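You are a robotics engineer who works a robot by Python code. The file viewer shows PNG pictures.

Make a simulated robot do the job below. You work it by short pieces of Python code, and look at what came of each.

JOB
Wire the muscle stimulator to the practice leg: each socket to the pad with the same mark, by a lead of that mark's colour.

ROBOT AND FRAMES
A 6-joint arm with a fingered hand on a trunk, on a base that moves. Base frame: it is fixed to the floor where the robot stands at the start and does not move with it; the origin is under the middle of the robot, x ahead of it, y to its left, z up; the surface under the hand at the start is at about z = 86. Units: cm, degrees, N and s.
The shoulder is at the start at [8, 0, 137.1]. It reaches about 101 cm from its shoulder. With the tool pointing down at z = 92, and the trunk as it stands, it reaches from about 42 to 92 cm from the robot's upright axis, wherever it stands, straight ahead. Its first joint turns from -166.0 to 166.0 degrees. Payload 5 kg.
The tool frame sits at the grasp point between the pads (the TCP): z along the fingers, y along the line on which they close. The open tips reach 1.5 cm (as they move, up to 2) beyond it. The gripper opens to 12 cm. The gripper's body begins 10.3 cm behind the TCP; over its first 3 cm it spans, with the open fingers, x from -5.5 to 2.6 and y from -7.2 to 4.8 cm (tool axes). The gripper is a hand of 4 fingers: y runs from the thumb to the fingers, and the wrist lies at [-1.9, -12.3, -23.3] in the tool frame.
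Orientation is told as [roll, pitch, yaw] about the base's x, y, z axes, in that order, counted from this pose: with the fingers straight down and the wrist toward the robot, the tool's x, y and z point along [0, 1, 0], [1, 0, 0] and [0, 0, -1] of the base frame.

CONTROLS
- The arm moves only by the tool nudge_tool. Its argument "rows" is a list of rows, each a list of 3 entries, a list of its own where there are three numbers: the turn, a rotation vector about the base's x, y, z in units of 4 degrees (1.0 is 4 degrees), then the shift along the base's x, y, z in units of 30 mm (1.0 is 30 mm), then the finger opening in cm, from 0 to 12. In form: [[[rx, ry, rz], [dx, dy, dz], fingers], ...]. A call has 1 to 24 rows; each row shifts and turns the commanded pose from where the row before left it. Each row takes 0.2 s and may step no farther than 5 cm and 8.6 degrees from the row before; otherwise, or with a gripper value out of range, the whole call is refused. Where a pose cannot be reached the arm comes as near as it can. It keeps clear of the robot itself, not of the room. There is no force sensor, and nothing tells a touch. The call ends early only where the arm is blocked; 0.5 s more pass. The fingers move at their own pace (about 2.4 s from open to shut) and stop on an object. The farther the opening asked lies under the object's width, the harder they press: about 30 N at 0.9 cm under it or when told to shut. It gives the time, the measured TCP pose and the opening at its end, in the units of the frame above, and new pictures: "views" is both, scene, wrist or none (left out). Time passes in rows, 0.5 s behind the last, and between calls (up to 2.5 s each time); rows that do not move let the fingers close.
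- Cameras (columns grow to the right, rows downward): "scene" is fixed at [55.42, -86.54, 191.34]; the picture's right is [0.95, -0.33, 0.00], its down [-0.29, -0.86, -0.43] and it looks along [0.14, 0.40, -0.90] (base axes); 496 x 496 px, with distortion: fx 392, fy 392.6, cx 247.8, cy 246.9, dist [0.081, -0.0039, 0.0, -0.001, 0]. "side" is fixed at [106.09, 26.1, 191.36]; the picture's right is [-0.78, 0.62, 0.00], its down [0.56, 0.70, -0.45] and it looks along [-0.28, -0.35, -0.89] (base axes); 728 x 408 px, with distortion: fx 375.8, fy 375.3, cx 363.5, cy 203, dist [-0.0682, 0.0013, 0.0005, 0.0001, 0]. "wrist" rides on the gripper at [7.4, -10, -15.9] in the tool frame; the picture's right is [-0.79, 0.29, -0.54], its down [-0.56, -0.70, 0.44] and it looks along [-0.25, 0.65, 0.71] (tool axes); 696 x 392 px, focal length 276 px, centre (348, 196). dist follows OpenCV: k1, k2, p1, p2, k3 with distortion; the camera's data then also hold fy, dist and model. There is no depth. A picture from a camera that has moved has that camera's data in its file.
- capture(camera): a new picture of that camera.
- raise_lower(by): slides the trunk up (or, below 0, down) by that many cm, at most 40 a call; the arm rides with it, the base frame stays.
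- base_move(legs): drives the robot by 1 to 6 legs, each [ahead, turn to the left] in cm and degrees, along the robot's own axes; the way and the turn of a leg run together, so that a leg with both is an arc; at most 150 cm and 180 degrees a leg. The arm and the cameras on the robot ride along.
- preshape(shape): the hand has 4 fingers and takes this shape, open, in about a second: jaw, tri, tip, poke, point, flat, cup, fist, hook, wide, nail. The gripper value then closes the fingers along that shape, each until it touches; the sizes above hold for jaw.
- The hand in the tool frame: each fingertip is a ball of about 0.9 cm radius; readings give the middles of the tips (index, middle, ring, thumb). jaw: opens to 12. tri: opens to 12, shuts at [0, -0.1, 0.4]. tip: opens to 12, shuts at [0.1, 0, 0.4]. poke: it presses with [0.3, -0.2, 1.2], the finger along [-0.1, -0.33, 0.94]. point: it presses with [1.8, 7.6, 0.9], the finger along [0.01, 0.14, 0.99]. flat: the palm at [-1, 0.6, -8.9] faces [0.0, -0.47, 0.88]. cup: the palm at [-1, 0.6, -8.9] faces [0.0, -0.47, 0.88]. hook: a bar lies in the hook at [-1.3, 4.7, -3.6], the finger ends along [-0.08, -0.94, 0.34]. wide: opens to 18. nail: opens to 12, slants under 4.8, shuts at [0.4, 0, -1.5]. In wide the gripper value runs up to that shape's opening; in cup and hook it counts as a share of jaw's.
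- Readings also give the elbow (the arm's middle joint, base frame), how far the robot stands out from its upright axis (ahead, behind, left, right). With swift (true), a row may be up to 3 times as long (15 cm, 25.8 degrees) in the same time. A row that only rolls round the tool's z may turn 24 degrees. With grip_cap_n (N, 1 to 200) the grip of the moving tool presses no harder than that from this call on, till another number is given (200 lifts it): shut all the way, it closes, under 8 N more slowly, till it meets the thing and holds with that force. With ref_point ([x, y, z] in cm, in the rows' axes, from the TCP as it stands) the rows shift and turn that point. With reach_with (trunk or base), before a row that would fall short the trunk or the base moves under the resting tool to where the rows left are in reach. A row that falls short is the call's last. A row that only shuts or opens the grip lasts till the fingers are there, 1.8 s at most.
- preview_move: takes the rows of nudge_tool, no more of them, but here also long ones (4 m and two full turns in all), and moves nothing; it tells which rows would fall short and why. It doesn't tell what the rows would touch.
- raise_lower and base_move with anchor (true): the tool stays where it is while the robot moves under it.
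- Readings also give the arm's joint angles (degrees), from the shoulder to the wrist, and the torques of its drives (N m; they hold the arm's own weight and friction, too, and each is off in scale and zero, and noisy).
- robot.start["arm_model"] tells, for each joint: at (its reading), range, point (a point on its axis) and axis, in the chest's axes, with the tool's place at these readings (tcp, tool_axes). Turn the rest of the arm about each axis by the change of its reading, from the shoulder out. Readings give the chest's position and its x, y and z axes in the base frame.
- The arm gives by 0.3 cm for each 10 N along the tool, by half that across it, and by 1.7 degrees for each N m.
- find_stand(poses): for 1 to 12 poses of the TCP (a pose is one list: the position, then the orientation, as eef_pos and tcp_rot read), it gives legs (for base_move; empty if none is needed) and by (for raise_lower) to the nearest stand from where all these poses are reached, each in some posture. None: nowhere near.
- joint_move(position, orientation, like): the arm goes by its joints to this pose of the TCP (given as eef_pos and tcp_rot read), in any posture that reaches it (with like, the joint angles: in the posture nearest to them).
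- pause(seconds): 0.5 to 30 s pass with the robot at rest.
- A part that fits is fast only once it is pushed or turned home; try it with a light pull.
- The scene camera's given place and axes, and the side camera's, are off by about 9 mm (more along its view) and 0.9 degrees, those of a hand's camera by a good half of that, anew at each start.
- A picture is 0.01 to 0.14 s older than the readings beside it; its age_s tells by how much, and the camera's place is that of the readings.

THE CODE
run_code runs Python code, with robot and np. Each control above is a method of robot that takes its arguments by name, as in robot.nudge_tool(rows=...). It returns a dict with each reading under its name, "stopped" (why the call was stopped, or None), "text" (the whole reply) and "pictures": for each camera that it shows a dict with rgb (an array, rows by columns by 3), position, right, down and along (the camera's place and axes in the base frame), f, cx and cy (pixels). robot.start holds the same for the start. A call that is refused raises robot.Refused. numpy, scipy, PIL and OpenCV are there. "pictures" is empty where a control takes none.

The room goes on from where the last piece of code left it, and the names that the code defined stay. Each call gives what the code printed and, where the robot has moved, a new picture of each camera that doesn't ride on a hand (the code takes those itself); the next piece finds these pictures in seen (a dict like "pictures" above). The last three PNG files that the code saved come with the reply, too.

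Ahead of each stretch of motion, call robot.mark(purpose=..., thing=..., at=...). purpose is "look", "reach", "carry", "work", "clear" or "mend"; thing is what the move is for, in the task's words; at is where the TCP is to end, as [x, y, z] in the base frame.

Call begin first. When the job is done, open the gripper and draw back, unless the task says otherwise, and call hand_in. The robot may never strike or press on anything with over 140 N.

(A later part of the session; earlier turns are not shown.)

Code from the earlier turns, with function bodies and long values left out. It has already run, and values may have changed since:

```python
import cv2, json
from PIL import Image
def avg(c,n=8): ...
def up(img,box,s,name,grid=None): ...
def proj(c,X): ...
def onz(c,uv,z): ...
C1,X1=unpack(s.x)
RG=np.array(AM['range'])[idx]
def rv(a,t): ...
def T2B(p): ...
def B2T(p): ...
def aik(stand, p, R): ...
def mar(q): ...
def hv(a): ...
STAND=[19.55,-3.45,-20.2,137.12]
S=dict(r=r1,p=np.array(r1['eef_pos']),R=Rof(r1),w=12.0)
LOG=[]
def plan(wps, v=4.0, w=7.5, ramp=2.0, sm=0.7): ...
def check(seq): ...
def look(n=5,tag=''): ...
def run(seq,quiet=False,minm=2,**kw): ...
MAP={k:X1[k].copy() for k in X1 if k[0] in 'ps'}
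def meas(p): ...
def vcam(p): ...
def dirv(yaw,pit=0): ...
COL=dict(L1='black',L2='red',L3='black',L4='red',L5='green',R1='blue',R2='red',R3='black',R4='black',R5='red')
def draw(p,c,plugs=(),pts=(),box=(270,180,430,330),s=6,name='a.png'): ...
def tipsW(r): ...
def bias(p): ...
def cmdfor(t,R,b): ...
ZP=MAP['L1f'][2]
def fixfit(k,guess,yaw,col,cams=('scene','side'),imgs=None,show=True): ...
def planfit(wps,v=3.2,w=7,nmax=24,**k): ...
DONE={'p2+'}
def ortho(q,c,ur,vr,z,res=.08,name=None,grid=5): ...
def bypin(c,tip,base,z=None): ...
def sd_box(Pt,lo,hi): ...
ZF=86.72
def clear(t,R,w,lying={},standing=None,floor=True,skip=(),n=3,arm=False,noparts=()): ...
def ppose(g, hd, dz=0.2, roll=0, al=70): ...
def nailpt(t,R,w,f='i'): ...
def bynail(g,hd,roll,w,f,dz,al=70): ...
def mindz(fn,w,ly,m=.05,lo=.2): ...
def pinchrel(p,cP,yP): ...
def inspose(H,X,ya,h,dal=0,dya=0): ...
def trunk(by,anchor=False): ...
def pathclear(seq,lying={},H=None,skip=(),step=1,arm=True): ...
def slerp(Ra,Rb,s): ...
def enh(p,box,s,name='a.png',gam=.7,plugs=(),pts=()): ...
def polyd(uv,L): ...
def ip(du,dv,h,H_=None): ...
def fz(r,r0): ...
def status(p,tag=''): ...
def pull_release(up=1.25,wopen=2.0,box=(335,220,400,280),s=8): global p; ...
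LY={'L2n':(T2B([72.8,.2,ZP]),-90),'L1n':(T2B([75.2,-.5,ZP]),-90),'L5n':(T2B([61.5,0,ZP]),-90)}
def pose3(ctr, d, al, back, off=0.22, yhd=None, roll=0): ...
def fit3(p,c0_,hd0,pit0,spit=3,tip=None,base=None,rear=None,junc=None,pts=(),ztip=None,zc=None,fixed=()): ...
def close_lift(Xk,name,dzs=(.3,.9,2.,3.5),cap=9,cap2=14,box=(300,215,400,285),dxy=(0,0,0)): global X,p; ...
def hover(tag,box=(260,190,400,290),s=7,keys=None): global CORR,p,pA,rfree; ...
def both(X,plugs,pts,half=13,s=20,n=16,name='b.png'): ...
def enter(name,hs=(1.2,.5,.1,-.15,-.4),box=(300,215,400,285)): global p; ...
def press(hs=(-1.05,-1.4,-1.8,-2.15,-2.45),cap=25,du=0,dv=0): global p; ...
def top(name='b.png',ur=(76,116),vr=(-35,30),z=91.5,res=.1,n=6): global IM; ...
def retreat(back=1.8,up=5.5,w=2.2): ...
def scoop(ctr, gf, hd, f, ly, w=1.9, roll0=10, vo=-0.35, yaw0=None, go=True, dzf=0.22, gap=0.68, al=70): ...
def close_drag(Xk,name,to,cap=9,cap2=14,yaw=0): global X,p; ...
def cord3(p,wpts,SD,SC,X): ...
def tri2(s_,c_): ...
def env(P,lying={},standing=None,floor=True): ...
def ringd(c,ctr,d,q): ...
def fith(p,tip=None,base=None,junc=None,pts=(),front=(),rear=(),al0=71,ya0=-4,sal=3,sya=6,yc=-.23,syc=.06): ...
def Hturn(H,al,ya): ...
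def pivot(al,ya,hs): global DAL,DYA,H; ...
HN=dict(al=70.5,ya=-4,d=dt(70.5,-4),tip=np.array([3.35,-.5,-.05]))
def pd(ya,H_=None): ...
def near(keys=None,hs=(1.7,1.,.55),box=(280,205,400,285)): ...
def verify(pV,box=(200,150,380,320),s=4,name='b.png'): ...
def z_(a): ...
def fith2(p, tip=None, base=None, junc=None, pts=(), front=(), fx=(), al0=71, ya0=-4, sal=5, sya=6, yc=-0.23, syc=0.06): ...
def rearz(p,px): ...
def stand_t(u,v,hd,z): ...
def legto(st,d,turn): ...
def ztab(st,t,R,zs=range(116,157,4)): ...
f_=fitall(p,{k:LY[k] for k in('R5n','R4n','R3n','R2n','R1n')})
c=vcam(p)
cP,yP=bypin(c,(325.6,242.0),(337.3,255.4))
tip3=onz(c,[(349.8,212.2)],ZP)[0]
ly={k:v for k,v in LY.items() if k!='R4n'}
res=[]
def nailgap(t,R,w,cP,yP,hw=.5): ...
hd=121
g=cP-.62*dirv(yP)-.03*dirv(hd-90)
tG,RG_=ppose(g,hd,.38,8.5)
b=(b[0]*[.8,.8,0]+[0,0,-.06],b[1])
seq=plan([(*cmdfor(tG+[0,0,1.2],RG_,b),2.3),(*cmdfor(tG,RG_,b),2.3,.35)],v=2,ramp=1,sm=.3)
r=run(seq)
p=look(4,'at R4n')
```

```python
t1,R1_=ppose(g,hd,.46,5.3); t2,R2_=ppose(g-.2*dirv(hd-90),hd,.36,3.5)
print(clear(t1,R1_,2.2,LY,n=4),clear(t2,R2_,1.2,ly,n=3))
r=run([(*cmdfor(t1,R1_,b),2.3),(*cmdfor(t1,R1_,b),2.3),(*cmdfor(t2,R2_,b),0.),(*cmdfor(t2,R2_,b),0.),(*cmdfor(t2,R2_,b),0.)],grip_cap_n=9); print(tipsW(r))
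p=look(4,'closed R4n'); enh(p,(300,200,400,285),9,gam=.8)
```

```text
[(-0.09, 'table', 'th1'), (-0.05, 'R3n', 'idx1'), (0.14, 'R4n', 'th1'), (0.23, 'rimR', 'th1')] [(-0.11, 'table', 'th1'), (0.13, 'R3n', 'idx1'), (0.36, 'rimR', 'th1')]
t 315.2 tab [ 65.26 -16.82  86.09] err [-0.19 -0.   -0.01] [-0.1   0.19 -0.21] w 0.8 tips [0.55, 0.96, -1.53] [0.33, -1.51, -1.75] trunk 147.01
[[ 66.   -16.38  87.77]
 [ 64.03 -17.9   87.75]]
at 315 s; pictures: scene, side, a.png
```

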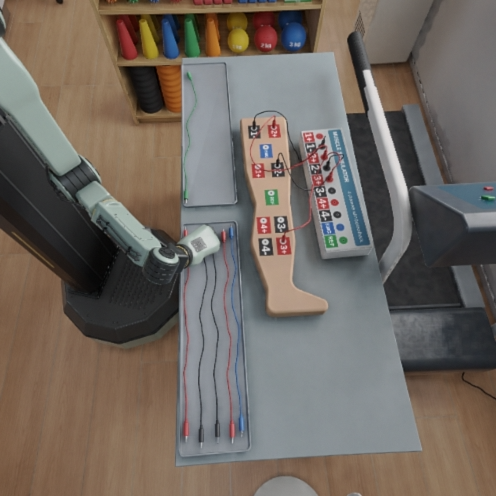

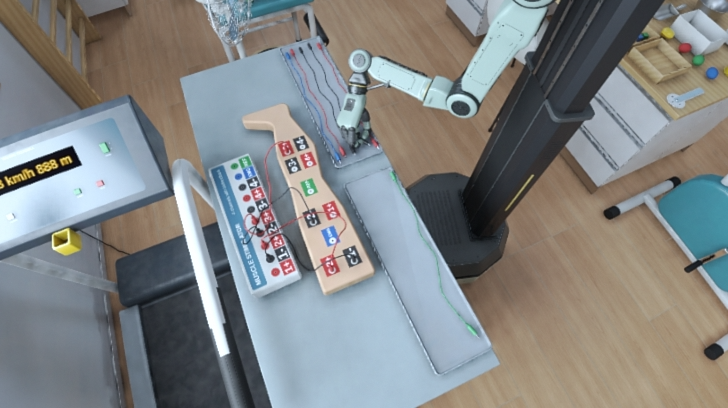

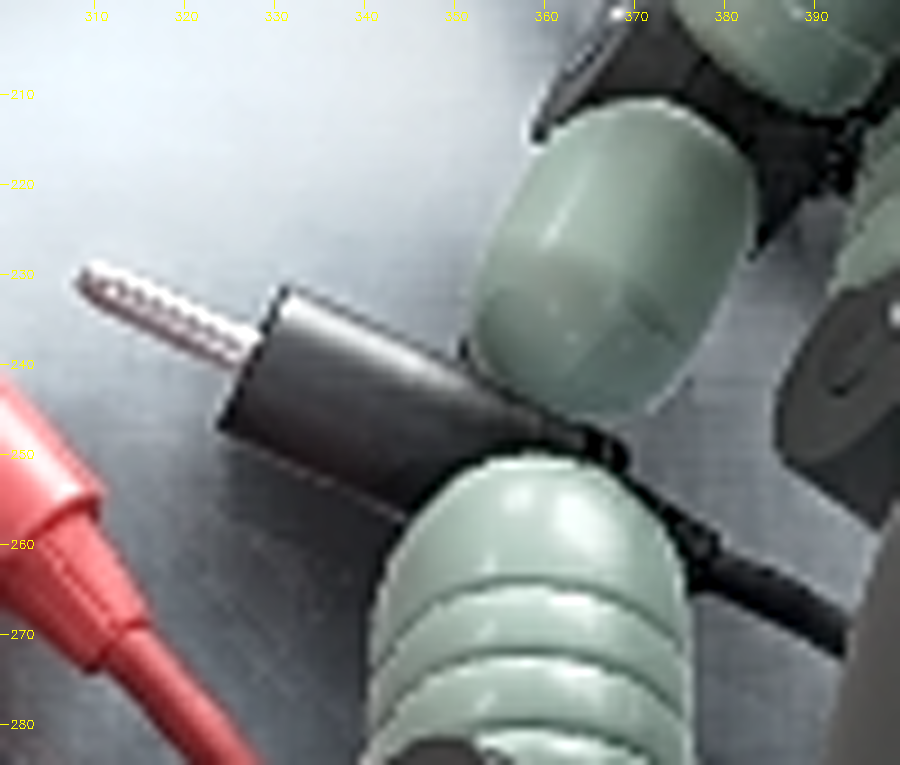

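```python
prev=None
for P_,R_,r_ in LOG:
    w_=r_['width']
    if prev is not None and (prev>1.5 and w_<1.2 or 0.45<prev<1.2 and w_<1.2): print(r_['time_s'],w_,r_['fingertips'][0],r_['fingertips'][3],tipsW(r_)[:,2])
    prev=w_
p['pose']=meas(p); H=fith2(p,tip=(308.3,230),base=(327.5,239),junc=(378,262),pts=[(326,248.2),(335,252.4),(343,256),(333,231.8),(345,237)],yc=-.27,ya0=2)
```

```text
18.5 0.01 [0.32, 0.44, 0.36] [0.24, -0.74, 0.19] [88.33 88.42]
23.9 0.55 [0.3, 0.95, 0.53] [0.15, -1.41, 0.36] [87.65 87.73]
25.4 0.0 [0.31, 0.55, 0.52] [0.03, -0.94, 0.25] [90.6  90.72]
33.0 0.61 [0.48, 1.1, -1.38] [0.32, -1.57, -1.66] [87.37 87.57]
34.7 0.55 [0.48, 1.1, -1.38] [0.32, -1.57, -1.66] [91.65 91.86]
36.0 0.44 [0.63, 1.01, -1.39] [0.32, -1.57, -1.66] [93.12 93.27]
47.5 0.84 [0.52, 1.03, -1.58] [0.34, -1.3, -1.84] [93.06 93.18]
48.6 0.52 [0.52, 1.12, -1.53] [0.07, -1.29, -1.8] [92.5  92.85]
49.1 0.52 [0.52, 1.12, -1.53] [0.07, -1.29, -1.8] [92.39 92.73]
50.0 0.51 [0.43, 0.97, -1.45] [0.3, -1.3, -1.7] [92.61 92.67]
58.9 0.21 [0.57, 0.81, -1.42] [0.32, -1.46, -1.63] [87.84 88.35]
65.4 0.45 [0.49, 1.03, -1.42] [0.25, -1.54, -1.74] [87.46 87.89]
82.5 0.69 [0.46, 1.09, -1.4] [0.12, -1.59, -1.78] [92.53 92.88]
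85.7 0.0 [0.64, 0.49, -1.5] [0.35, -0.89, -1.7] [114.85 115.18]
91.5 0.63 [0.42, 1.11, -1.47] [0.26, -1.52, -1.69] [92.74 92.9 ]
92.8 0.53 [0.61, 1.01, -1.47] [0.28, -1.62, -1.58] [93.97 94.21]
95.8 0.46 [0.61, 1.01, -1.47] [0.19, -1.53, -1.7] [114.75 115.14]
100.4 0.45 [0.61, 1.01, -1.47] [0.19, -1.53, -1.7] [98.22 98.14]
108.1 0.13 [0.85, 0.44, -1.75] [0.49, -0.84, -1.86] [95.28 95.16]
113.8 0.04 [0.59, 0.79, -1.31] [0.25, -1.53, -1.63] [94.53 94.58]
121.7 0.55 [0.49, 1.13, -1.29] [0.32, -1.53, -1.61] [92.69 92.91]
123.2 0.65 [0.52, 1.16, -1.48] [0.35, -1.55, -1.69] [94.76 94.93]
127.6 0.64 [0.52, 1.16, -1.48] [0.35, -1.55, -1.69] [95.94 95.98]
128.4 0.64 [0.52, 1.16, -1.48] [0.35, -1.55, -1.69] [94.84 94.87]
130.3 0.38 [0.56, 0.97, -1.47] [0.27, -1.24, -1.69] [93.46 93.43]
135.1 0.6 [0.49, 1.15, -1.43] [0.18, -1.48, -1.64] [94.6  94.55]
136.6 0.45 [0.44, 1.04, -1.39] [0.18, -1.48, -1.64] [93.63 93.64]
137.6 0.41 [0.48, 1.06, -1.39] [0.25, -1.35, -1.66] [93.68 93.74]
152.8 0.7 [0.56, 1.11, -1.55] [0.3, -1.54, -1.62] [87.5  87.47]
154.7 0.58 [0.53, 0.94, -1.5] [0.3, -1.54, -1.62] [95.36 95.42]
159.9 0.36 [0.44, 1.03, -1.39] [0.37, -1.35, -1.74] [111.19 111.14]
180.4 0.79 [0.54, 1.16, -1.54] [0.29, -1.55, -1.77] [87.86 88.08]
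181.6 0.43 [0.4, 1.03, -1.46] [0.19, -1.33, -1.68] [91.51 91.72]
198.1 0.65 [0.45, 1.07, -1.47] [0.34, -1.51, -1.74] [87.41 87.62]
200.3 0.43 [0.55, 1.01, -1.42] [0.34, -1.51, -1.74] [95.42 95.64]
232.3 0.63 [0.39, 1.05, -1.55] [0.31, -1.5, -1.7] [87.03 87.19]
233.8 0.61 [0.39, 1.05, -1.55] [0.31, -1.5, -1.7] [93.4  93.56]
239.0 0.4 [0.62, 1.02, -1.38] [0.31, -1.56, -1.6] [96.75 96.79]
254.6 0.74 [0.48, 1.17, -1.4] [0.27, -1.48, -1.68] [87.44 87.64]
255.9 0.44 [0.55, 0.98, -1.33] [0.21, -1.35, -1.75] [91.21 91.48]
288.3 0.56 [0.47, 1.02, -1.44] [0.27, -1.58, -1.68] [86.94 87.11]
289.6 0.41 [0.65, 0.9, -1.49] [0.25, -1.47, -1.69] [90.95 91.  ]
315.2 0.8 [0.55, 0.96, -1.53] [0.33, -1.51, -1.75] [87.77 87.75]
in hand [ 1.04 -0.25 -0.83 70.05  2.6 ] sd [0.04 0.06 0.11 3.71 2.23] tip [ 3.62 -0.12  0.1 ] worst 1.7 back 0.83 off 0.44 tip-hole [-21.37 -36.07  -3.9 ] dir [-0.48  0.88  0.  ] [ 0.4  0.2  0.5 -1.2 -0.4 -1.7 -0.7  0.4  0.5  0.2 -0.1 -0.3 -0.2  0.1]
at 315 s; pictures: none, as the robot has not moved
```

```python
for P_,R_,r_ in LOG:
    if 175<r_['time_s']<295:
        d_=B2T(R_@HN['d']); print(r_['time_s'],B2T(P_+R_@np.array([.38,-.08,-1.6])).round(1),'d',d_.round(2),'ya',round(np.degrees(np.arctan2(*B2T(R_[:,1])[[1,0]]))),'w',r_['width'],'trunk',r_['chest position'][2])
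```

```text
177.6 [72.8 11.7 93.2] d [-0.95  0.13 -0.3 ] ya 78 w 2.22 trunk 143.15
178.9 [73.3 11.6 88.1] d [-0.96  0.08 -0.26] ya 81 w 2.07 trunk 143.15
180.4 [73.3 11.6 88.1] d [-0.96  0.08 -0.26] ya 81 w 0.79 trunk 143.15
181.6 [73.3 11.6 91.6] d [-0.96  0.08 -0.26] ya 81 w 0.43 trunk 143.15
185.1 [90.9  6.8 96.5] d [-0.06  0.09 -0.99] ya 55 w 0.42 trunk 143.15
186.5 [90.8  6.8 94.1] d [-0.01  0.06 -1.  ] ya 55 w 0.35 trunk 143.13
187.2 [90.8  6.8 93.7] d [-0.01  0.06 -1.  ] ya 55 w 0.35 trunk 143.13
188.6 [90.8  6.7 92.1] d [-0.01  0.06 -1.  ] ya 55 w 0.34 trunk 143.16
189.3 [90.8  6.7 93.2] d [-0.01  0.06 -1.  ] ya 55 w 0.26 trunk 143.09
190.2 [90.8  6.7 92.9] d [-0.01  0.06 -1.  ] ya 55 w 0.78 trunk 143.12
195.0 [71.4 50.8 92.3] d [-0.07  1.   -0.  ] ya 0 w 1.98 trunk 143.12
197.2 [69.6 51.5 87.6] d [-0.14  0.99  0.01] ya 4 w 2.0 trunk 143.08
198.1 [69.6 51.5 87.6] d [-0.14  0.99  0.01] ya 4 w 0.65 trunk 143.08
200.3 [68.1 57.8 95.6] d [-0.14  0.99  0.01] ya 4 w 0.43 trunk 143.08
202.5 [68.1 57.8 95.6] d [-0.14  0.99  0.01] ya 4 w 0.43 trunk 133.18
207.9 [105.7  -1.5 109.6] d [-0.07 -0.   -1.  ] ya 119 w 0.36 trunk 133.19
209.9 [105.7  -1.5  97.6] d [-0.07 -0.   -1.  ] ya 119 w 0.36 trunk 121.3
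212.4 [106.   -0.3  95.7] d [-0.02 -0.05 -1.  ] ya 119 w 0.36 trunk 121.3
215.8 [106.   -0.3  95.8] d [-0.01 -0.05 -1.  ] ya 119 w 0.36 trunk 121.3
217.1 [106.   -0.3  94.6] d [-0.02 -0.05 -1.  ] ya 119 w 0.34 trunk 121.3
218.7 [106.   -0.4  92.6] d [-0.02 -0.05 -1.  ] ya 119 w 0.13 trunk 121.35
219.5 [106.   -0.4  94. ] d [-0.02 -0.05 -1.  ] ya 119 w 0.11 trunk 121.32
220.4 [106.   -0.4  93.7] d [-0.02 -0.05 -1.  ] ya 119 w 0.65 trunk 121.34
222.1 [104.4  -1.3  99.2] d [-0.02 -0.05 -1.  ] ya 119 w 2.26 trunk 121.34
224.4 [104.4  -1.3 114.2] d [-0.02 -0.05 -1.  ] ya 119 w 2.26 trunk 136.09
228.7 [87.1 32.2 92.8] d [-0.59  0.71 -0.38] ya 35 w 2.26 trunk 136.09
230.2 [87.6 31.4 87.5] d [-0.57  0.75 -0.34] ya 33 w 2.26 trunk 136.09
230.6 [87.6 31.4 87.2] d [-0.57  0.75 -0.34] ya 33 w 2.27 trunk 136.09
232.3 [87.6 31.4 87.2] d [-0.57  0.75 -0.34] ya 33 w 0.63 trunk 136.08
233.8 [87.6 32.2 93.7] d [-0.57  0.75 -0.34] ya 33 w 0.61 trunk 136.08
239.0 [ 90.3 -19.5  97. ] d [ 0.12 -0.02 -0.99] ya 55 w 0.4 trunk 136.08
240.5 [ 90.4 -19.5  94.1] d [ 0.11 -0.03 -0.99] ya 55 w 0.39 trunk 136.09
241.9 [ 89.9 -19.6  93.6] d [ 0.03 -0.   -1.  ] ya 55 w 0.32 trunk 136.09
243.3 [ 89.9 -19.6  92.1] d [ 0.03 -0.   -1.  ] ya 55 w 0.25 trunk 136.14
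244.1 [ 89.9 -19.6  93.2] d [ 0.03 -0.   -1.  ] ya 55 w 0.23 trunk 136.02
245.0 [ 89.9 -19.6  92.9] d [ 0.03 -0.   -1.  ] ya 55 w 1.28 trunk 136.04
250.9 [73.9 50.2 91.8] d [-0.11  0.99 -0.  ] ya 2 w 2.09 trunk 136.05
253.1 [71.5 51.  87.6] d [-0.17  0.98  0.02] ya 6 w 2.09 trunk 136.06
253.6 [71.6 50.8 87.5] d [-0.17  0.98  0.02] ya 6 w 2.07 trunk 136.06
254.6 [71.6 50.8 87.5] d [-0.17  0.98  0.02] ya 6 w 0.74 trunk 136.05
255.9 [71.6 50.8 91.5] d [-0.17  0.98  0.02] ya 6 w 0.44 trunk 136.05
260.6 [ 85.9  46.2 136.2] d [-0.  0. -1.] ya 38 w 0.38 trunk 136.05
272.3 [105.9  12.8 108.5] d [-0.01  0.06 -1.  ] ya 5 w 0.34 trunk 136.05
274.1 [105.9  12.8  97.5] d [-0.01  0.06 -1.  ] ya 5 w 0.34 trunk 125.33
274.9 [106.2  12.8  95.6] d [-0.06  0.03 -1.  ] ya 5 w 0.38 trunk 125.33
276.2 [106.2  12.9  94.4] d [-0.05  0.03 -1.  ] ya 5 w 0.42 trunk 125.33
277.8 [106.2  12.9  92.4] d [-0.05  0.03 -1.  ] ya 5 w 0.21 trunk 125.38
278.5 [106.2  12.9  93.7] d [-0.05  0.03 -1.  ] ya 5 w 0.24 trunk 125.3
279.4 [106.2  12.9  93.4] d [-0.05  0.03 -1.  ] ya 5 w 0.68 trunk 125.33
281.2 [106.   14.7  98.9] d [-0.05  0.03 -1.  ] ya 5 w 2.2 trunk 125.33
284.7 [104.3  43.1  91.8] d [-0.19  0.98  0.01] ya 7 w 2.09 trunk 125.33
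286.1 [104.8  43.2  87.3] d [-0.07  1.    0.01] ya 0 w 2.09 trunk 125.33
286.6 [104.8  43.2  87.1] d [-0.07  1.    0.01] ya 0 w 2.09 trunk 125.33
288.3 [104.8  43.2  87.1] d [-0.07  1.    0.01] ya 0 w 0.56 trunk 125.33
289.6 [103.8  43.2  91.1] d [-0.07  1.    0.01] ya 0 w 0.41 trunk 125.33
293.7 [84.5 22.6 96.9] d [-0.01  0.04 -1.  ] ya 45 w 0.28 trunk 125.33
at 315 s; pictures: none, as the robot has not moved
```

```python
PIN=np.array([.38,-.08,-1.6])
def hp(u,v,z,ya,pit=0):
    # pinch at table (u,v,z); pit=0 pin down, pit=90 plug level as picked
    R=rv(hv(ya),pit)@pd(ya); return T2B([u,v,z])-R@PIN,R
print(B2T(hp(0,0,0,31,90)[1]@HN['d']),B2T(S['R']@HN['d']))
for u,v in((66,-35),(66,-20),(70,0),(68,18),(70,30)):
    print((u,v))
    for zt in(128,138,147,156):
        st=list(STAND[:3])+[zt]; o=[]
        for pit in(-15,0,25):
            ms=[(int(mar(aik(st,*hp(u,v,138,ya,pit)))),ya) for ya in range(0,131,10)]
            o.append('pit%d: '%pit+' '.join('%d:%d'%(ya,m) for m,ya in ms if m>3))
        print('  ',zt,' | '.join(o))
```

```text
[-0.52  0.86 -0.  ] [-0.58  0.82  0.  ]
(66, -35)
   128 pit-15: 50:7 60:14 70:21 80:22 90:18 100:13 110:8 | pit0: 50:7 60:11 70:12 80:11 90:8 100:4 | pit25: 
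   138 pit-15: 60:10 70:17 80:19 90:14 100:9 | pit0: 50:6 60:12 70:11 80:9 90:5 | pit25: 
   147 pit-15: 60:10 70:18 80:16 90:11 100:4 | pit0: 50:5 60:11 70:11 80:7 | pit25: 
   156 pit-15: 50:8 60:15 70:21 80:14 90:7 | pit0: 50:7 60:13 70:11 80:6 | pit25: 
(66, -20)
   128 pit-15: 80:4 90:11 100:18 110:21 120:17 130:12 | pit0: 70:4 80:10 90:15 100:14 110:11 120:8 130:4 | pit25: 
   138 pit-15: 90:7 100:15 110:15 120:11 130:6 | pit0: 90:10 100:10 110:7 | pit25: 
   147 pit-15: 90:8 100:14 110:9 120:4 | pit0: 90:8 100:6 | pit25: 
   156 pit-15: 80:6 90:12 100:8 | pit0: 90:6 | pit25: 
(70, 0)
   128 pit-15: 0:11 10:4 120:10 130:17 | pit0: 0:12 10:8 110:8 120:15 130:15 | pit25: 
   138 pit-15: 0:7 120:5 130:13 | pit0: 0:7 120:8 130:11 | pit25: 
   147 pit-15: 0:8 120:6 130:13 | pit0: 0:5 120:6 130:6 | pit25: 
   156 pit-15: 0:12 10:6 110:4 120:11 130:8 | pit0: 0:7 120:6 | pit25: 
(68, 18)
   128 pit-15: 0:19 10:22 20:20 30:13 40:6 | pit0: 0:10 10:12 20:12 30:11 40:7 130:8 | pit25: 
   138 pit-15: 0:15 10:19 20:16 30:9 | pit0: 0:7 10:10 20:11 30:9 | pit25: 
   147 pit-15: 0:11 10:16 20:17 30:9 | pit0: 0:4 10:8 20:11 30:7 | pit25: 
   156 pit-15: 0:8 10:13 20:19 30:14 40:7 | pit0: 10:7 20:11 30:9 | pit25: 
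(70, 30)
   128 pit-15: 0:11 10:16 20:20 30:23 40:24 50:18 60:11 70:5 130:6 | pit0: 10:7 20:10 30:12 40:11 50:9 60:4 130:5 | pit25: 
   138 pit-15: 0:8 10:14 20:19 30:23 40:22 50:14 60:7 | pit0: 10:6 20:10 30:12 40:13 50:12 60:8 130:6 | pit25: 
   147 pit-15: 0:5 10:11 20:17 30:23 40:23 50:15 60:8 | pit0: 10:4 20:9 30:13 40:16 50:13 60:7 130:4 | pit25: 
   156 pit-15: 10:9 20:16 30:22 40:27 50:19 60:12 70:6 130:8 | pit0: 10:4 20:9 30:15 40:19 50:15 60:9 130:7 | pit25:
at 315 s; pictures: none, as the robot has not moved
```

```python
for u,v in((66,-68),(66,-58),(66,-48),(70,-48),(66,-40),(70,-35),(70,-25)):
    for zt in(147,156):
        st=list(STAND[:3])+[zt]; o=[]
        for hd in(-170,-155,-140,-125,-110,-95,-80,-65):
            q=aik(st,*ppose(T2B([u,v,0]),hd)); o.append('%d:%s'%(hd,'--' if q is None else '%d(j%d)'%(mar(q),np.minimum(q-RG[:,0],RG[:,1]-q).argmin())))
        print((u,v),zt,' '.join(o))
for u,v in((66,-35),(66,-20),(70,0),(68,18)):
    print((u,v))
    for zt in(138,147,156):
        st=list(STAND[:3])+[zt]; o=[]
        for pit in(-30,-50,-70):
            ms=[(int(mar(aik(st,*hp(u,v,138,ya,pit)))),ya) for ya in range(0,131,10)]
            o.append('pit%d: '%pit+' '.join('%d:%d'%(ya,m) for m,ya in ms if m>3))
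        print('  ',zt,' | '.join(o))
```

```text
(66, -68) 147 -170:-- -155:-- -140:-- -125:-- -110:-- -95:-- -80:-- -65:--
(66, -68) 156 -170:-- -155:-- -140:-- -125:-- -110:-- -95:-- -80:-- -65:--
(66, -58) 147 -170:-- -155:-- -140:-- -125:-- -110:-- -95:-- -80:25(j2) -65:34(j4)
(66, -58) 156 -170:-- -155:-- -140:-- -125:-- -110:-- -95:-- -80:-- -65:--
(66, -48) 147 -170:-- -155:-- -140:-- -125:-- -110:-- -95:12(j4) -80:16(j4) -65:22(j4)
(66, -48) 156 -170:-- -155:-- -140:-- -125:-- -110:-- -95:-- -80:21(j5) -65:36(j4)
(70, -48) 147 -170:-- -155:-- -140:-- -125:-- -110:-- -95:12(j5) -80:18(j4) -65:23(j4)
(70, -48) 156 -170:-- -155:-- -140:-- -125:-- -110:-- -95:-- -80:-- -65:31(j2)
(66, -40) 147 -170:-- -155:-- -140:-- -125:-5(j5) -110:0(j4) -95:2(j4) -80:8(j4) -65:15(j4)
(66, -40) 156 -170:-- -155:-- -140:-- -125:-- -110:-- -95:7(j5) -80:22(j5) -65:27(j4)
(70, -35) 147 -170:-- -155:-- -140:-- -125:1(j5) -110:-2(j5) -95:0(j4) -80:4(j4) -65:11(j4)
(70, -35) 156 -170:-- -155:-- -140:-- -125:-- -110:-- -95:0(j5) -80:15(j5) -65:24(j4)
(70, -25) 147 -170:-4(j4) -155:-6(j4) -140:-8(j4) -125:-10(j4) -110:-9(j4) -95:-7(j4) -80:-3(j4) -65:2(j4)
(70, -25) 156 -170:-- -155:-- -140:-- -125:-- -110:0(j5) -95:-3(j5) -80:9(j5) -65:15(j4)
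(66, -35)
   138 pit-30: 60:9 70:17 80:25 90:22 100:16 110:9 | pit-50: 50:8 60:14 70:21 80:29 90:29 100:22 110:16 120:9 | pit-70: 0:4 10:4 90:5 100:9 110:12 120:10 130:5
   147 pit-30: 50:6 60:12 70:20 80:24 90:17 100:10 | pit-50: 30:5 40:9 50:14 60:15 70:16 80:17 90:18 100:14 110:7 | pit-70: 0:13 10:13 20:15 30:15 40:9 110:5
   156 pit-30: 30:4 40:8 50:13 60:19 70:26 80:19 90:12 100:4 | pit-50: 0:13 80:5 90:7 100:6 | pit-70: 10:21 20:26 30:29 40:25 50:18 60:11 70:6
(66, -20)
   138 pit-30: 90:7 100:14 110:22 120:17 130:12 | pit-50: 80:4 90:11 100:17 110:24 120:23 130:18 | pit-70: 80:5 90:8 100:11 110:13 120:16 130:11
   147 pit-30: 90:10 100:17 110:14 120:9 | pit-50: 70:5 80:10 90:17 100:23 110:19 120:13 130:8 | pit-70: 0:5 40:5 50:7 110:5 120:9 130:10
   156 pit-30: 70:4 80:10 90:17 100:13 110:7 | pit-50: 0:8 10:5 20:4 40:4 80:4 90:8 100:12 110:9 | pit-70: 0:18 30:16 40:17 50:20 60:19 70:11 80:4
(70, 0)
   138 pit-30: 0:7 120:5 130:13 | pit-50: 0:7 120:9 130:16 | pit-70: 0:7 110:6 120:8 130:11
   147 pit-30: 0:10 120:8 130:16 | pit-50: 0:13 10:7 110:9 120:15 130:21 | pit-70: 0:16 10:11 20:7 30:4 70:4 80:6 90:4
   156 pit-30: 0:17 10:11 20:5 110:9 120:15 130:13 | pit-50: 0:23 10:17 20:12 30:8 40:5 70:4 110:4 120:8 130:12 | pit-70: 0:27 10:23 20:20 30:17 60:15 70:17 80:19 90:19 100:11 110:5
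(68, 18)
   138 pit-30: 0:24 10:24 20:16 30:9 | pit-50: 0:29 10:23 20:16 30:9 | pit-70: 0:26 10:20 20:14 30:9 40:4
   147 pit-30: 0:19 10:24 20:19 30:12 40:4 | pit-50: 0:29 10:28 20:21 30:15 40:9 130:9 | pit-70: 0:33 10:28 20:22 30:18 40:13 50:9 60:7 70:4 80:5 90:6 100:8 110:9
   156 pit-30: 0:14 10:20 20:25 30:18 40:12 50:6 130:8 | pit-50: 0:22 10:29 20:30 30:24 40:19 50:14 60:10 70:7 80:5 90:5 | pit-70: 0:33 10:37 20:34 30:29 40:25 50:22 60:18 80:11 90:18 100:20 110:23 120:17 130:10
at 315 s; pictures: none, as the robot has not moved
```

```python
X=MAP['p3-']; robot.mark(purpose='carry',thing='black lead plug to pad 3-',at=[float(x) for x in X+[0,0,4]])
p0=S['p'].copy(); R=S['R']
r=run([(p0+[0,0,z]+T2B([0,dv,0]),R,0.) for z,dv in((.3,0),(.9,0),(2,.3),(3.5,1.))],grip_cap_n=14)
p=look(4,'lift R4n'); enh(p,(300,215,400,285),9,gam=.8); del LY['R4n']
```

```text
t 316.6 tab [ 65.13 -15.68  89.57] err [-0.32  0.14 -0.03] [-0.18  0.14 -0.31] w 0.31 tips [0.66, 0.94, -1.33] [0.33, -1.43, -1.61] trunk 147.01
at 317 s; pictures: scene, side, a.png
```

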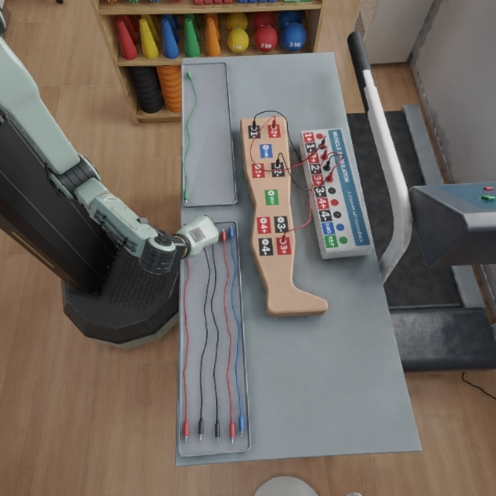

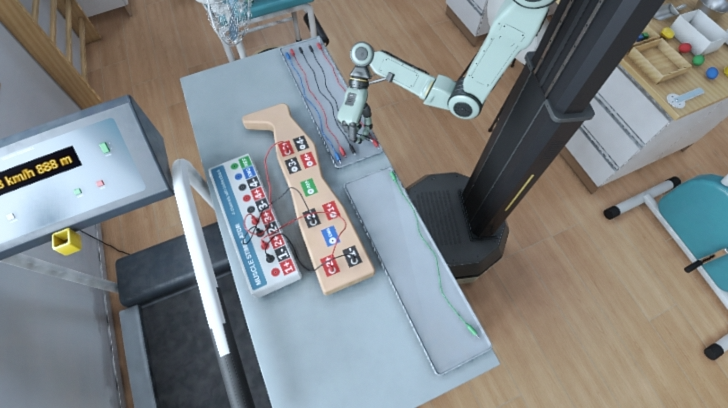

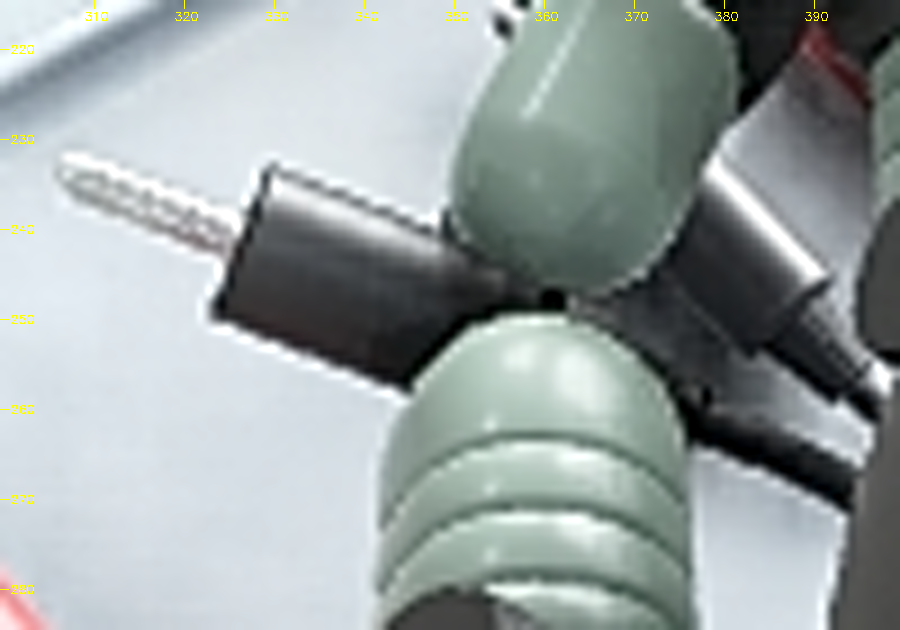

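```python
p['pose']=meas(p); H=fith2(p,tip=(305.8,233),base=(325.9,241.2),junc=(377,261),pts=[(325,250.4),(335,254.2),(343,257.2),(332,233.2),(345,237.8)],yc=-.24,ya0=-2,al0=70.5,sal=3)
YA=55; DAL=0; DYA=0; b=(T2B([-.2,.05,0]),np.eye(3))
wp=[(*hp(65,-2,94.5,31,88),0.),(*hp(66.5,2.5,98,35,72),0.),(*hp(79,-5,105,47,30),0.),ip(0,0,6.5),ip(0,0,2.3)+(.5,)]
seq=planfit(wp,v=3.2,w=7.5); print(check(seq),pathclear(seq,LY),clear(*inspose(H,X,YA,-1.9),.5,LY,arm=True,n=4))
print([int(mar(aik(STAND,a,R_))) for a,R_,_ in seq])
```

```text
in hand [ 1.1  -0.35 -0.87 70.85 -2.19] sd [0.05 0.08 0.13 2.64 1.7 ] tip [ 3.7  -0.46  0.03] worst 1.4 back 0.88 off 0.40 tip-hole [-27.03  -0.06  -0.34] dir [-0.55  0.84  0.01] [-0.1 -0.2 -0.  -0.1  1.1 -0.7 -1.4  0.5  0.4  0.2 -0.9 -1.3  0.1 -0. ]
(22, 'margin', np.float64(8.0), 'min|q6|', 28, 'maxstep', 13) ((3.17, 'R5n', 'th1'), 0) [(0.81, 'leg', 'idx1'), (1.57, 'rimR', 'cam'), (1.58, 'R3n', 'cam'), (2.28, 'table', 'cam')]
[8, 8, 10, 12, 15, 18, 18, 14, 13, 12, 12, 13, 14, 16, 20, 26, 32, 38, 42, 44, 46, 47]
at 317 s; pictures: none, as the robot has not moved
```

```python
r=run(seq); hover('over p3-',box=(240,190,400,290),s=6); top('b.png',ur=(58,116),vr=(-75,30),z=87.3,res=.15)
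t0,R0=p['pose']; enh(p,(295,218,395,278),10,name='c.png',gam=.6,plugs=[(t0+R0@H['c'],R0@H['d'])])
```

```text
t 321.5 tab [ 91.11 -13.21  96.88] err [-0.18  0.13 -0.05] [ 0.51  0.19 -0.28] w 0.34 tips [0.43, 0.91, -1.48] [0.09, -1.46, -1.72] trunk 147.01
   p3+ [229.25 329.54] [-0.13  0.02] r 0.96 n 38 rms 0.007 con 82
   p3- [272.  223.2] [-0.08 -0.04] r 0.96 n 48 rms 0.011 con 152
   p4+ [248.95 224.77] [-0.01 -0.04] r 0.96 n 48 rms 0.003 con 131
   p4- [186.9  375.81] [-0.05  0.01] r 0.95 n 43 rms 0.006 con 133
   pREF [324.19  76.75] [ 0.02 -0.05] r 0.96 n 48 rms 0.009 con 123
pnp ['p3-', 'p4+', 'p4-', 'pREF'] [-0.02  0.05  0.01] res 0.5
tip-hole [-0.06  0.16  2.27] bias [-0.26  0.19 -0.04]
at 322 s; pictures: scene, side, a.png, b.png, c.png
```

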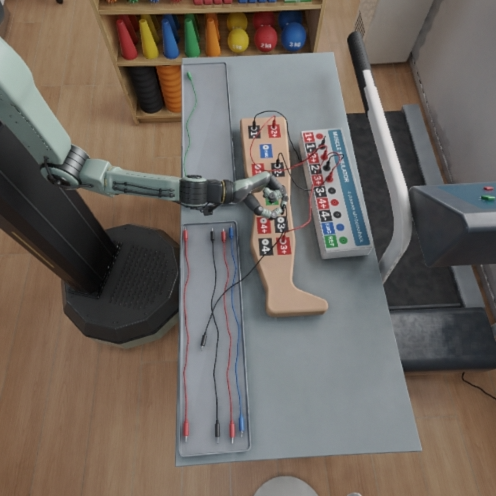

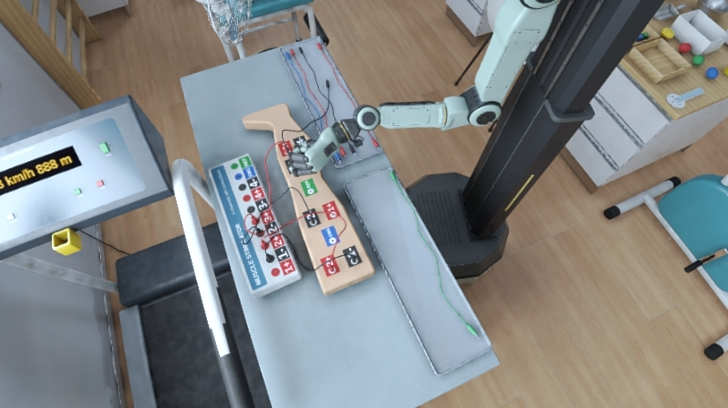

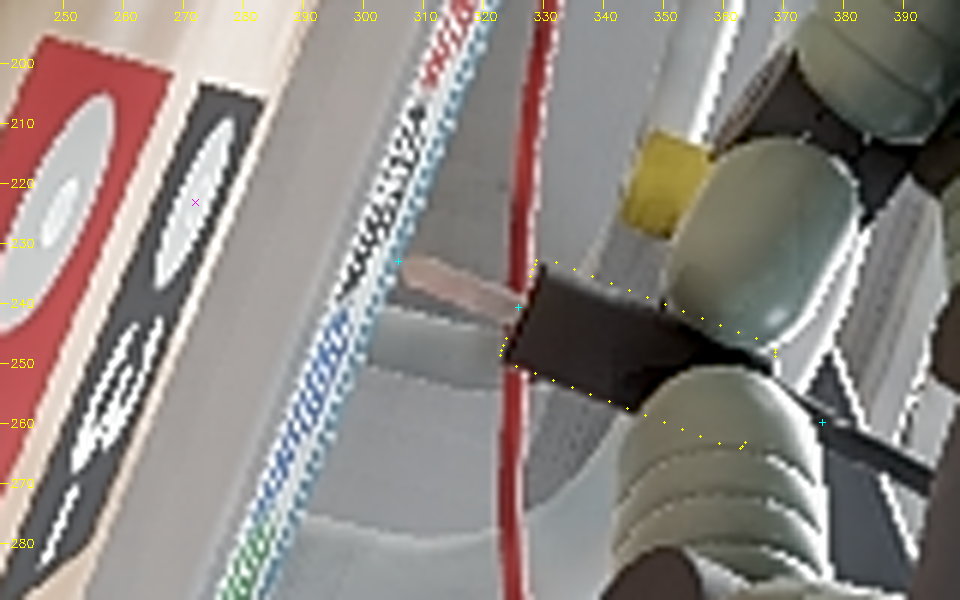

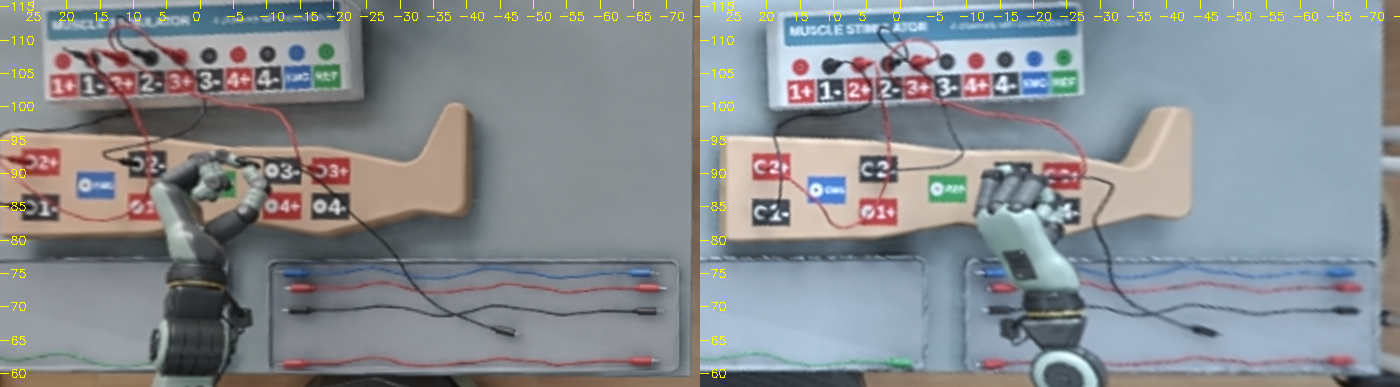

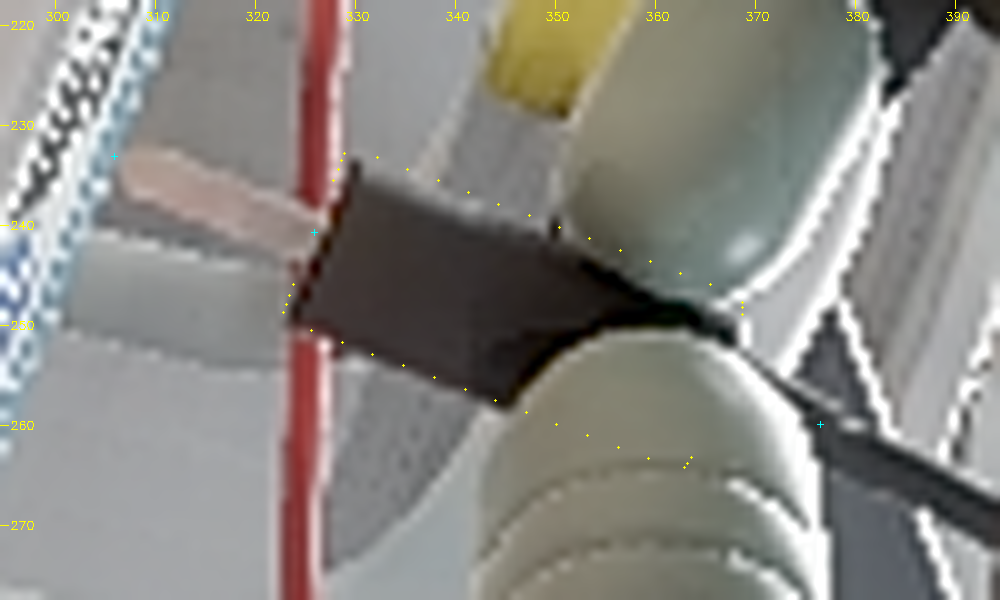

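```python
kw=dict(tip=(306.3,233.6),base=(326.4,241.7),junc=(377,261),pts=[(325,250.5),(335,254.4),(343,257.6),(332,234),(345,238.6)],yc=-.27,ya0=-2,al0=70,sal=2)
H=fith2(p,**kw)
def fixzoom(H,p,half=9,s=28,n=30,name='b.png',cams=('side','scene'),mid=1.):
    t0,R0=p['pose']; ctr=t0+R0@H['c']; d=R0@H['d']; ims=[]
    for cn in cams:
        q=avg(cn,n); u=proj(C1[cn],ctr+mid*d)[0].round().astype(int); box=(u[0]-half,u[1]-half,u[0]+half+1,u[1]+half+1)
        im=up(q['rgb'],box,s,None,2); f=lambda uv:tuple(np.round((np.array(uv)-box[:2]+.5)*s-.5).astype(int).tolist())
        e=np.cross(d,ctr-(C1[cn]['t'])); e/=np.linalg.norm(e)
        for sg in(-1,1): cv2.line(im,f(proj(C1[cn],ctr-1.37*d+sg*.59*e)[0]),f(proj(C1[cn],ctr+1.37*d+sg*.59*e)[0]),(255,255,0),1)
        for t_ in(1.37,2.75,-1.37): cv2.drawMarker(im,f(proj(C1[cn],ctr+t_*d)[0]),(0,255,255),cv2.MARKER_CROSS,9,1)
        cv2.drawMarker(im,f(proj(C1[cn],X)[0]),(255,0,255),cv2.MARKER_TILTED_CROSS,9,1); ims.append(im)
    Image.fromarray(np.hstack(ims)).save(name)
fixzoom(H,p)
```

```text
in hand [ 1.03 -0.31 -0.76 69.93 -1.49] sd [0.04 0.05 0.09 1.89 1.26] tip [ 3.61 -0.38  0.18] worst 1.0 back 0.85 off 0.50 tip-hole [0.12 0.13 2.3 ] dir [ 0.02  0.01 -1.  ] [ 0.6  0.4 -0.  -1.   0.2 -0.5 -0.6  0.7  0.3 -0.1 -0.8 -0.3 -0.   0.1]
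at 322 s; pictures: b.png
```

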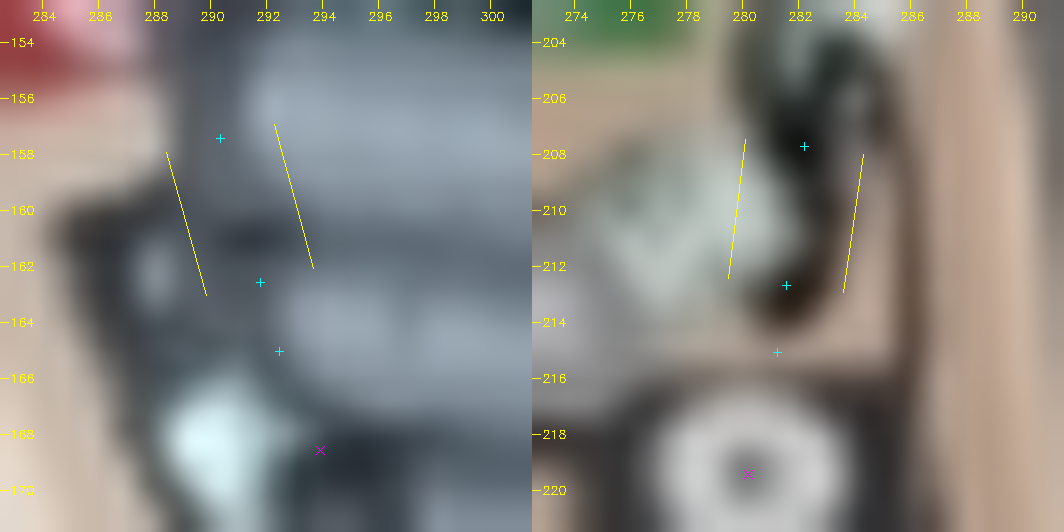

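```python
H=fith2(p,fx=[('scene',1.37,0,281.3,.15)],**kw); b=bias(p)
enter('black lead plug into pad 3-',hs=(1.6,.85,.3,-.05,-.3,-.5))
```

```text
in hand [ 1.04 -0.34 -0.81 70.42 -1.85] sd [0.03 0.03 0.05 1.65 1.07] tip [ 3.63 -0.42  0.11] worst 1.1 back 0.85 off 0.46 tip-hole [0.04 0.13 2.3 ] dir [ 0.01  0.01 -1.  ] [ 0.7  0.4 -0.  -1.1  0.1 -0.3 -0.6  0.5  0.3 -0.1 -0.8  0.2 -0.6  0.2  0. ]
(6, 'margin', np.float64(41.7), 'min|q6|', 26, 'maxstep', 2) [(0.76, 'leg', 'idx1'), (1.71, 'rimR', 'cam'), (1.74, 'R3n', 'cam')]
t 323.2 tab [ 90.99 -13.34  94.04] err [-0.29  0.09 -0.08] [ 0.29 -0.25 -0.43] w 0.34 tips [0.43, 0.91, -1.48] [0.09, -1.46, -1.72] trunk 147.02
 tip-hole [-0.05 -0.04 -0.47] F [-0.8  0.2  3.4] w 0.34 slip [0.09 0.16]
rear [-2.43 -1.51]
at 323 s; pictures: scene, side, a.png
```

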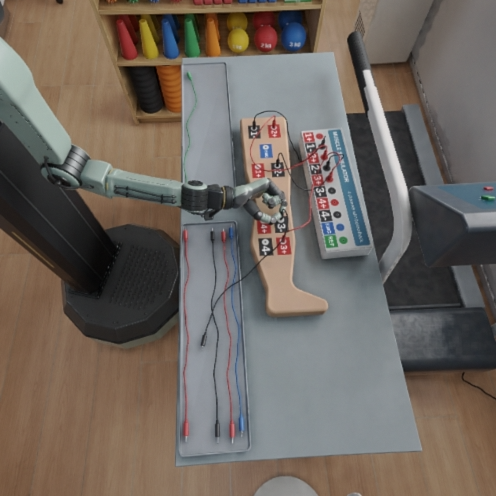

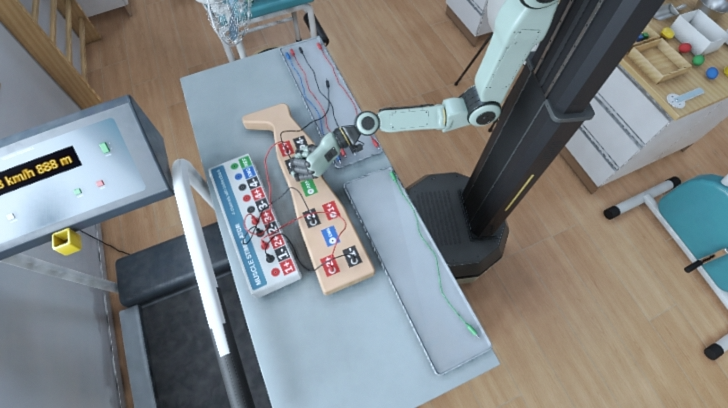

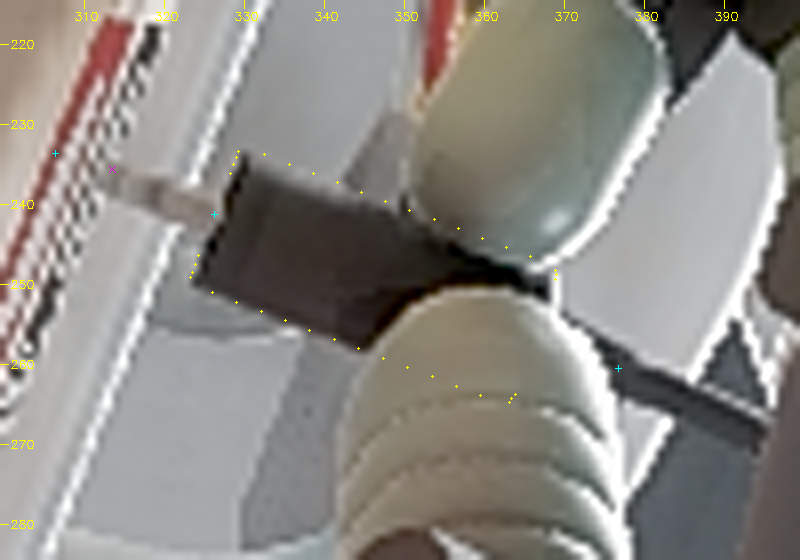

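```python
press(hs=(-.85,-1.25,-1.7,-2.1,-2.45),cap=25)
```

```text
t 324.6 tab [ 90.92 -13.3   92.76] err [-0.36  0.14  0.59] [ 0.21 -0.19  0.07] w 0.21 tips [0.55, 1.02, -1.42] [-0.06, -1.29, -1.66] trunk 147.06
 tip-hole [-0.1  -0.03 -1.72] F [-4.5  2.4 16.7] w 0.21 slip [7.62 0.85]
at 325 s; pictures: scene, side, a.png
```

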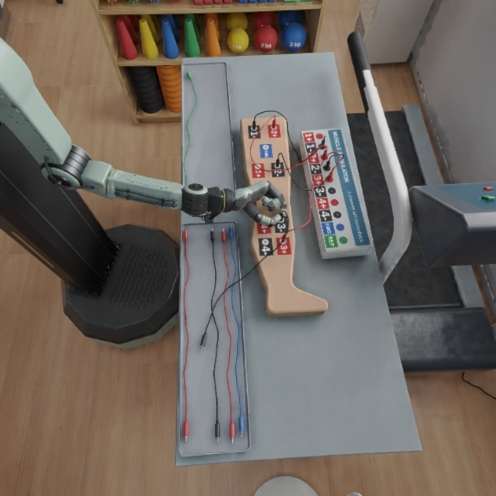

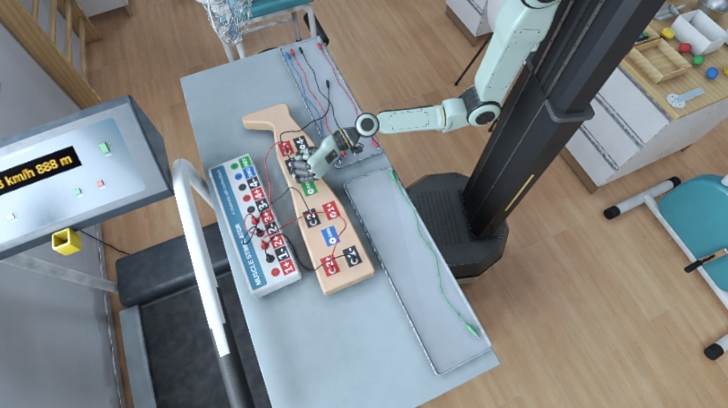

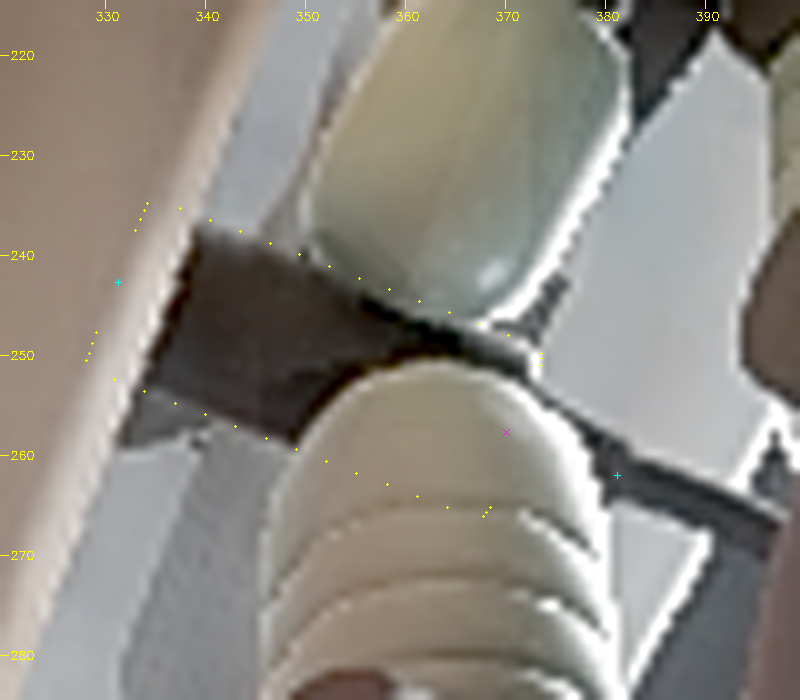

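```python
pull_release(up=1.05,box=(325,220,400,280))
```

```text
t 325.3 tab [ 90.94 -13.36  92.82] err [-0.34  0.08 -0.4 ] [ 0.33  0.34 -0.01] w 0.17 tips [0.55, 1.02, -1.42] [0.16, -1.25, -1.76] trunk 146.89
pull F [ 1.3 -0.8 -3. ] rise 0.06
t 326.2 tab [ 91.03 -13.23  92.81] err [-0.25  0.21 -0.11] [0.16 0.09 0.08] w 0.46 tips [0.54, 1.1, -1.34] [0.09, -1.5, -1.59] trunk 146.93
at 326 s; pictures: scene, side, a.png
```

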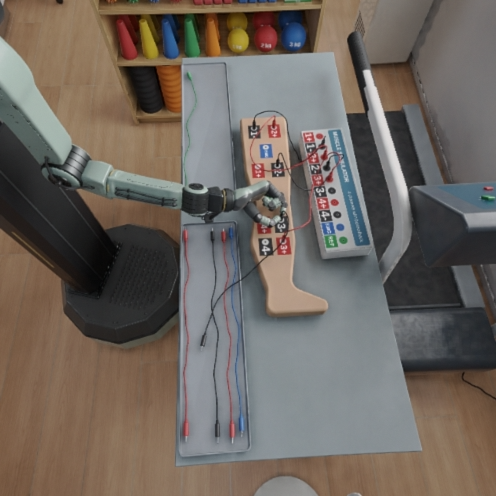

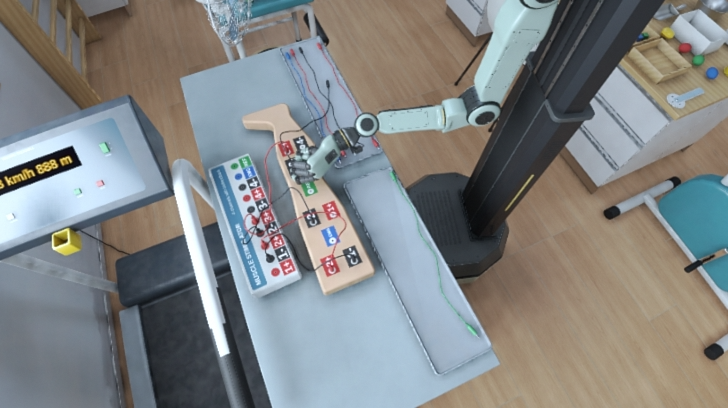

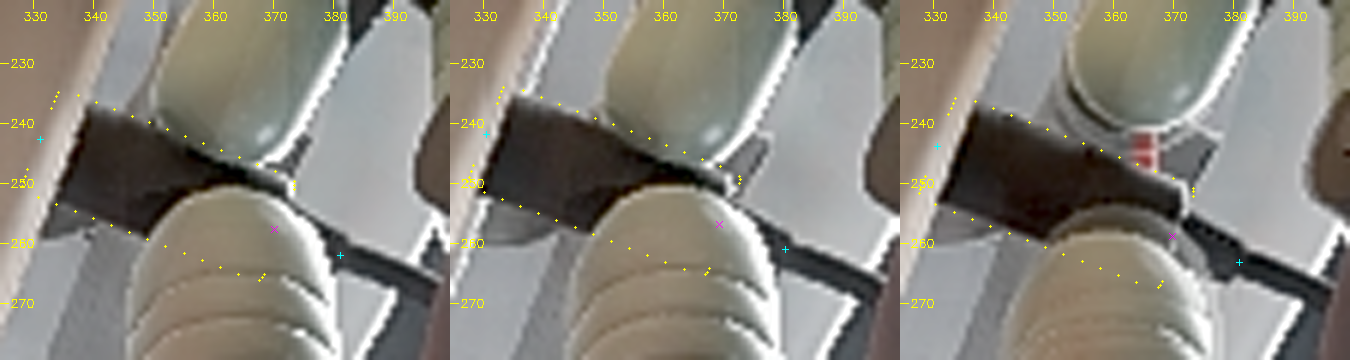

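```python
DONE.add('p3-'); IM=dict(scene=avg('scene',10),side=avg('side',10))
cP,yP=fixfit('R4f',T2B([66.2,-46.2,ZP]),-110,'black',imgs=IM); LY['R4f']=(cP,yP)
for k,g_,y in(('R5f',(61.6,-66.5),-90),('R3f',(69.4,-67.2),-90),('R2f',(72.8,-67.5),-90),('R1f',(75.1,-66.3),-90)): LY[k]=fixfit(k,T2B([*g_,ZP]),y,COL[k[:2]],imgs=IM,show=False)
Image.fromarray(np.hstack([ortho(IM[c],C1[c],(58,98),(-56,-8),87.3,.07) for c in('scene','side')])).save('b.png')
for zt in(139,143,147,151):
    st=list(STAND[:3])+[zt]; o=[]
    for hd in(-110,-105,-100,-95,-90,-85,-80):
        q=aik(st,*ppose(cP-.55*dirv(yP),hd)); o.append('%d:%s'%(hd,'--' if q is None else '%d(j%d)'%(mar(q),np.minimum(q-RG[:,0],RG[:,1]-q).argmin())))
    print(zt,' '.join(o))
print(aik(STAND,*ppose(cP,-90)),aik(STAND,S['p'],S['R']))
```

```text
R4f scene [ 66.17 -45.69] -103.4 0.79
R4f side [ 66.18 -46.  ] -105.9 1.14
139 -110:-6(j4) -105:-5(j4) -100:-4(j4) -95:-2(j4) -90:-1(j4) -85:0(j4) -80:2(j4)
143 -110:0(j4) -105:0(j4) -100:1(j4) -95:2(j4) -90:4(j4) -85:5(j4) -80:7(j4)
147 -110:3(j5) -105:8(j4) -100:8(j4) -95:8(j4) -90:10(j4) -85:11(j4) -80:13(j4)
151 -110:-- -105:-- -100:8(j5) -95:14(j5) -90:17(j4) -85:18(j4) -80:19(j4)
[  19.74   30.63   54.3   -36.8  -104.4   146.6 ] [  -0.96   -3.13   92.79   54.63  -24.55 -134.09]
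at 326 s; pictures: b.png
```

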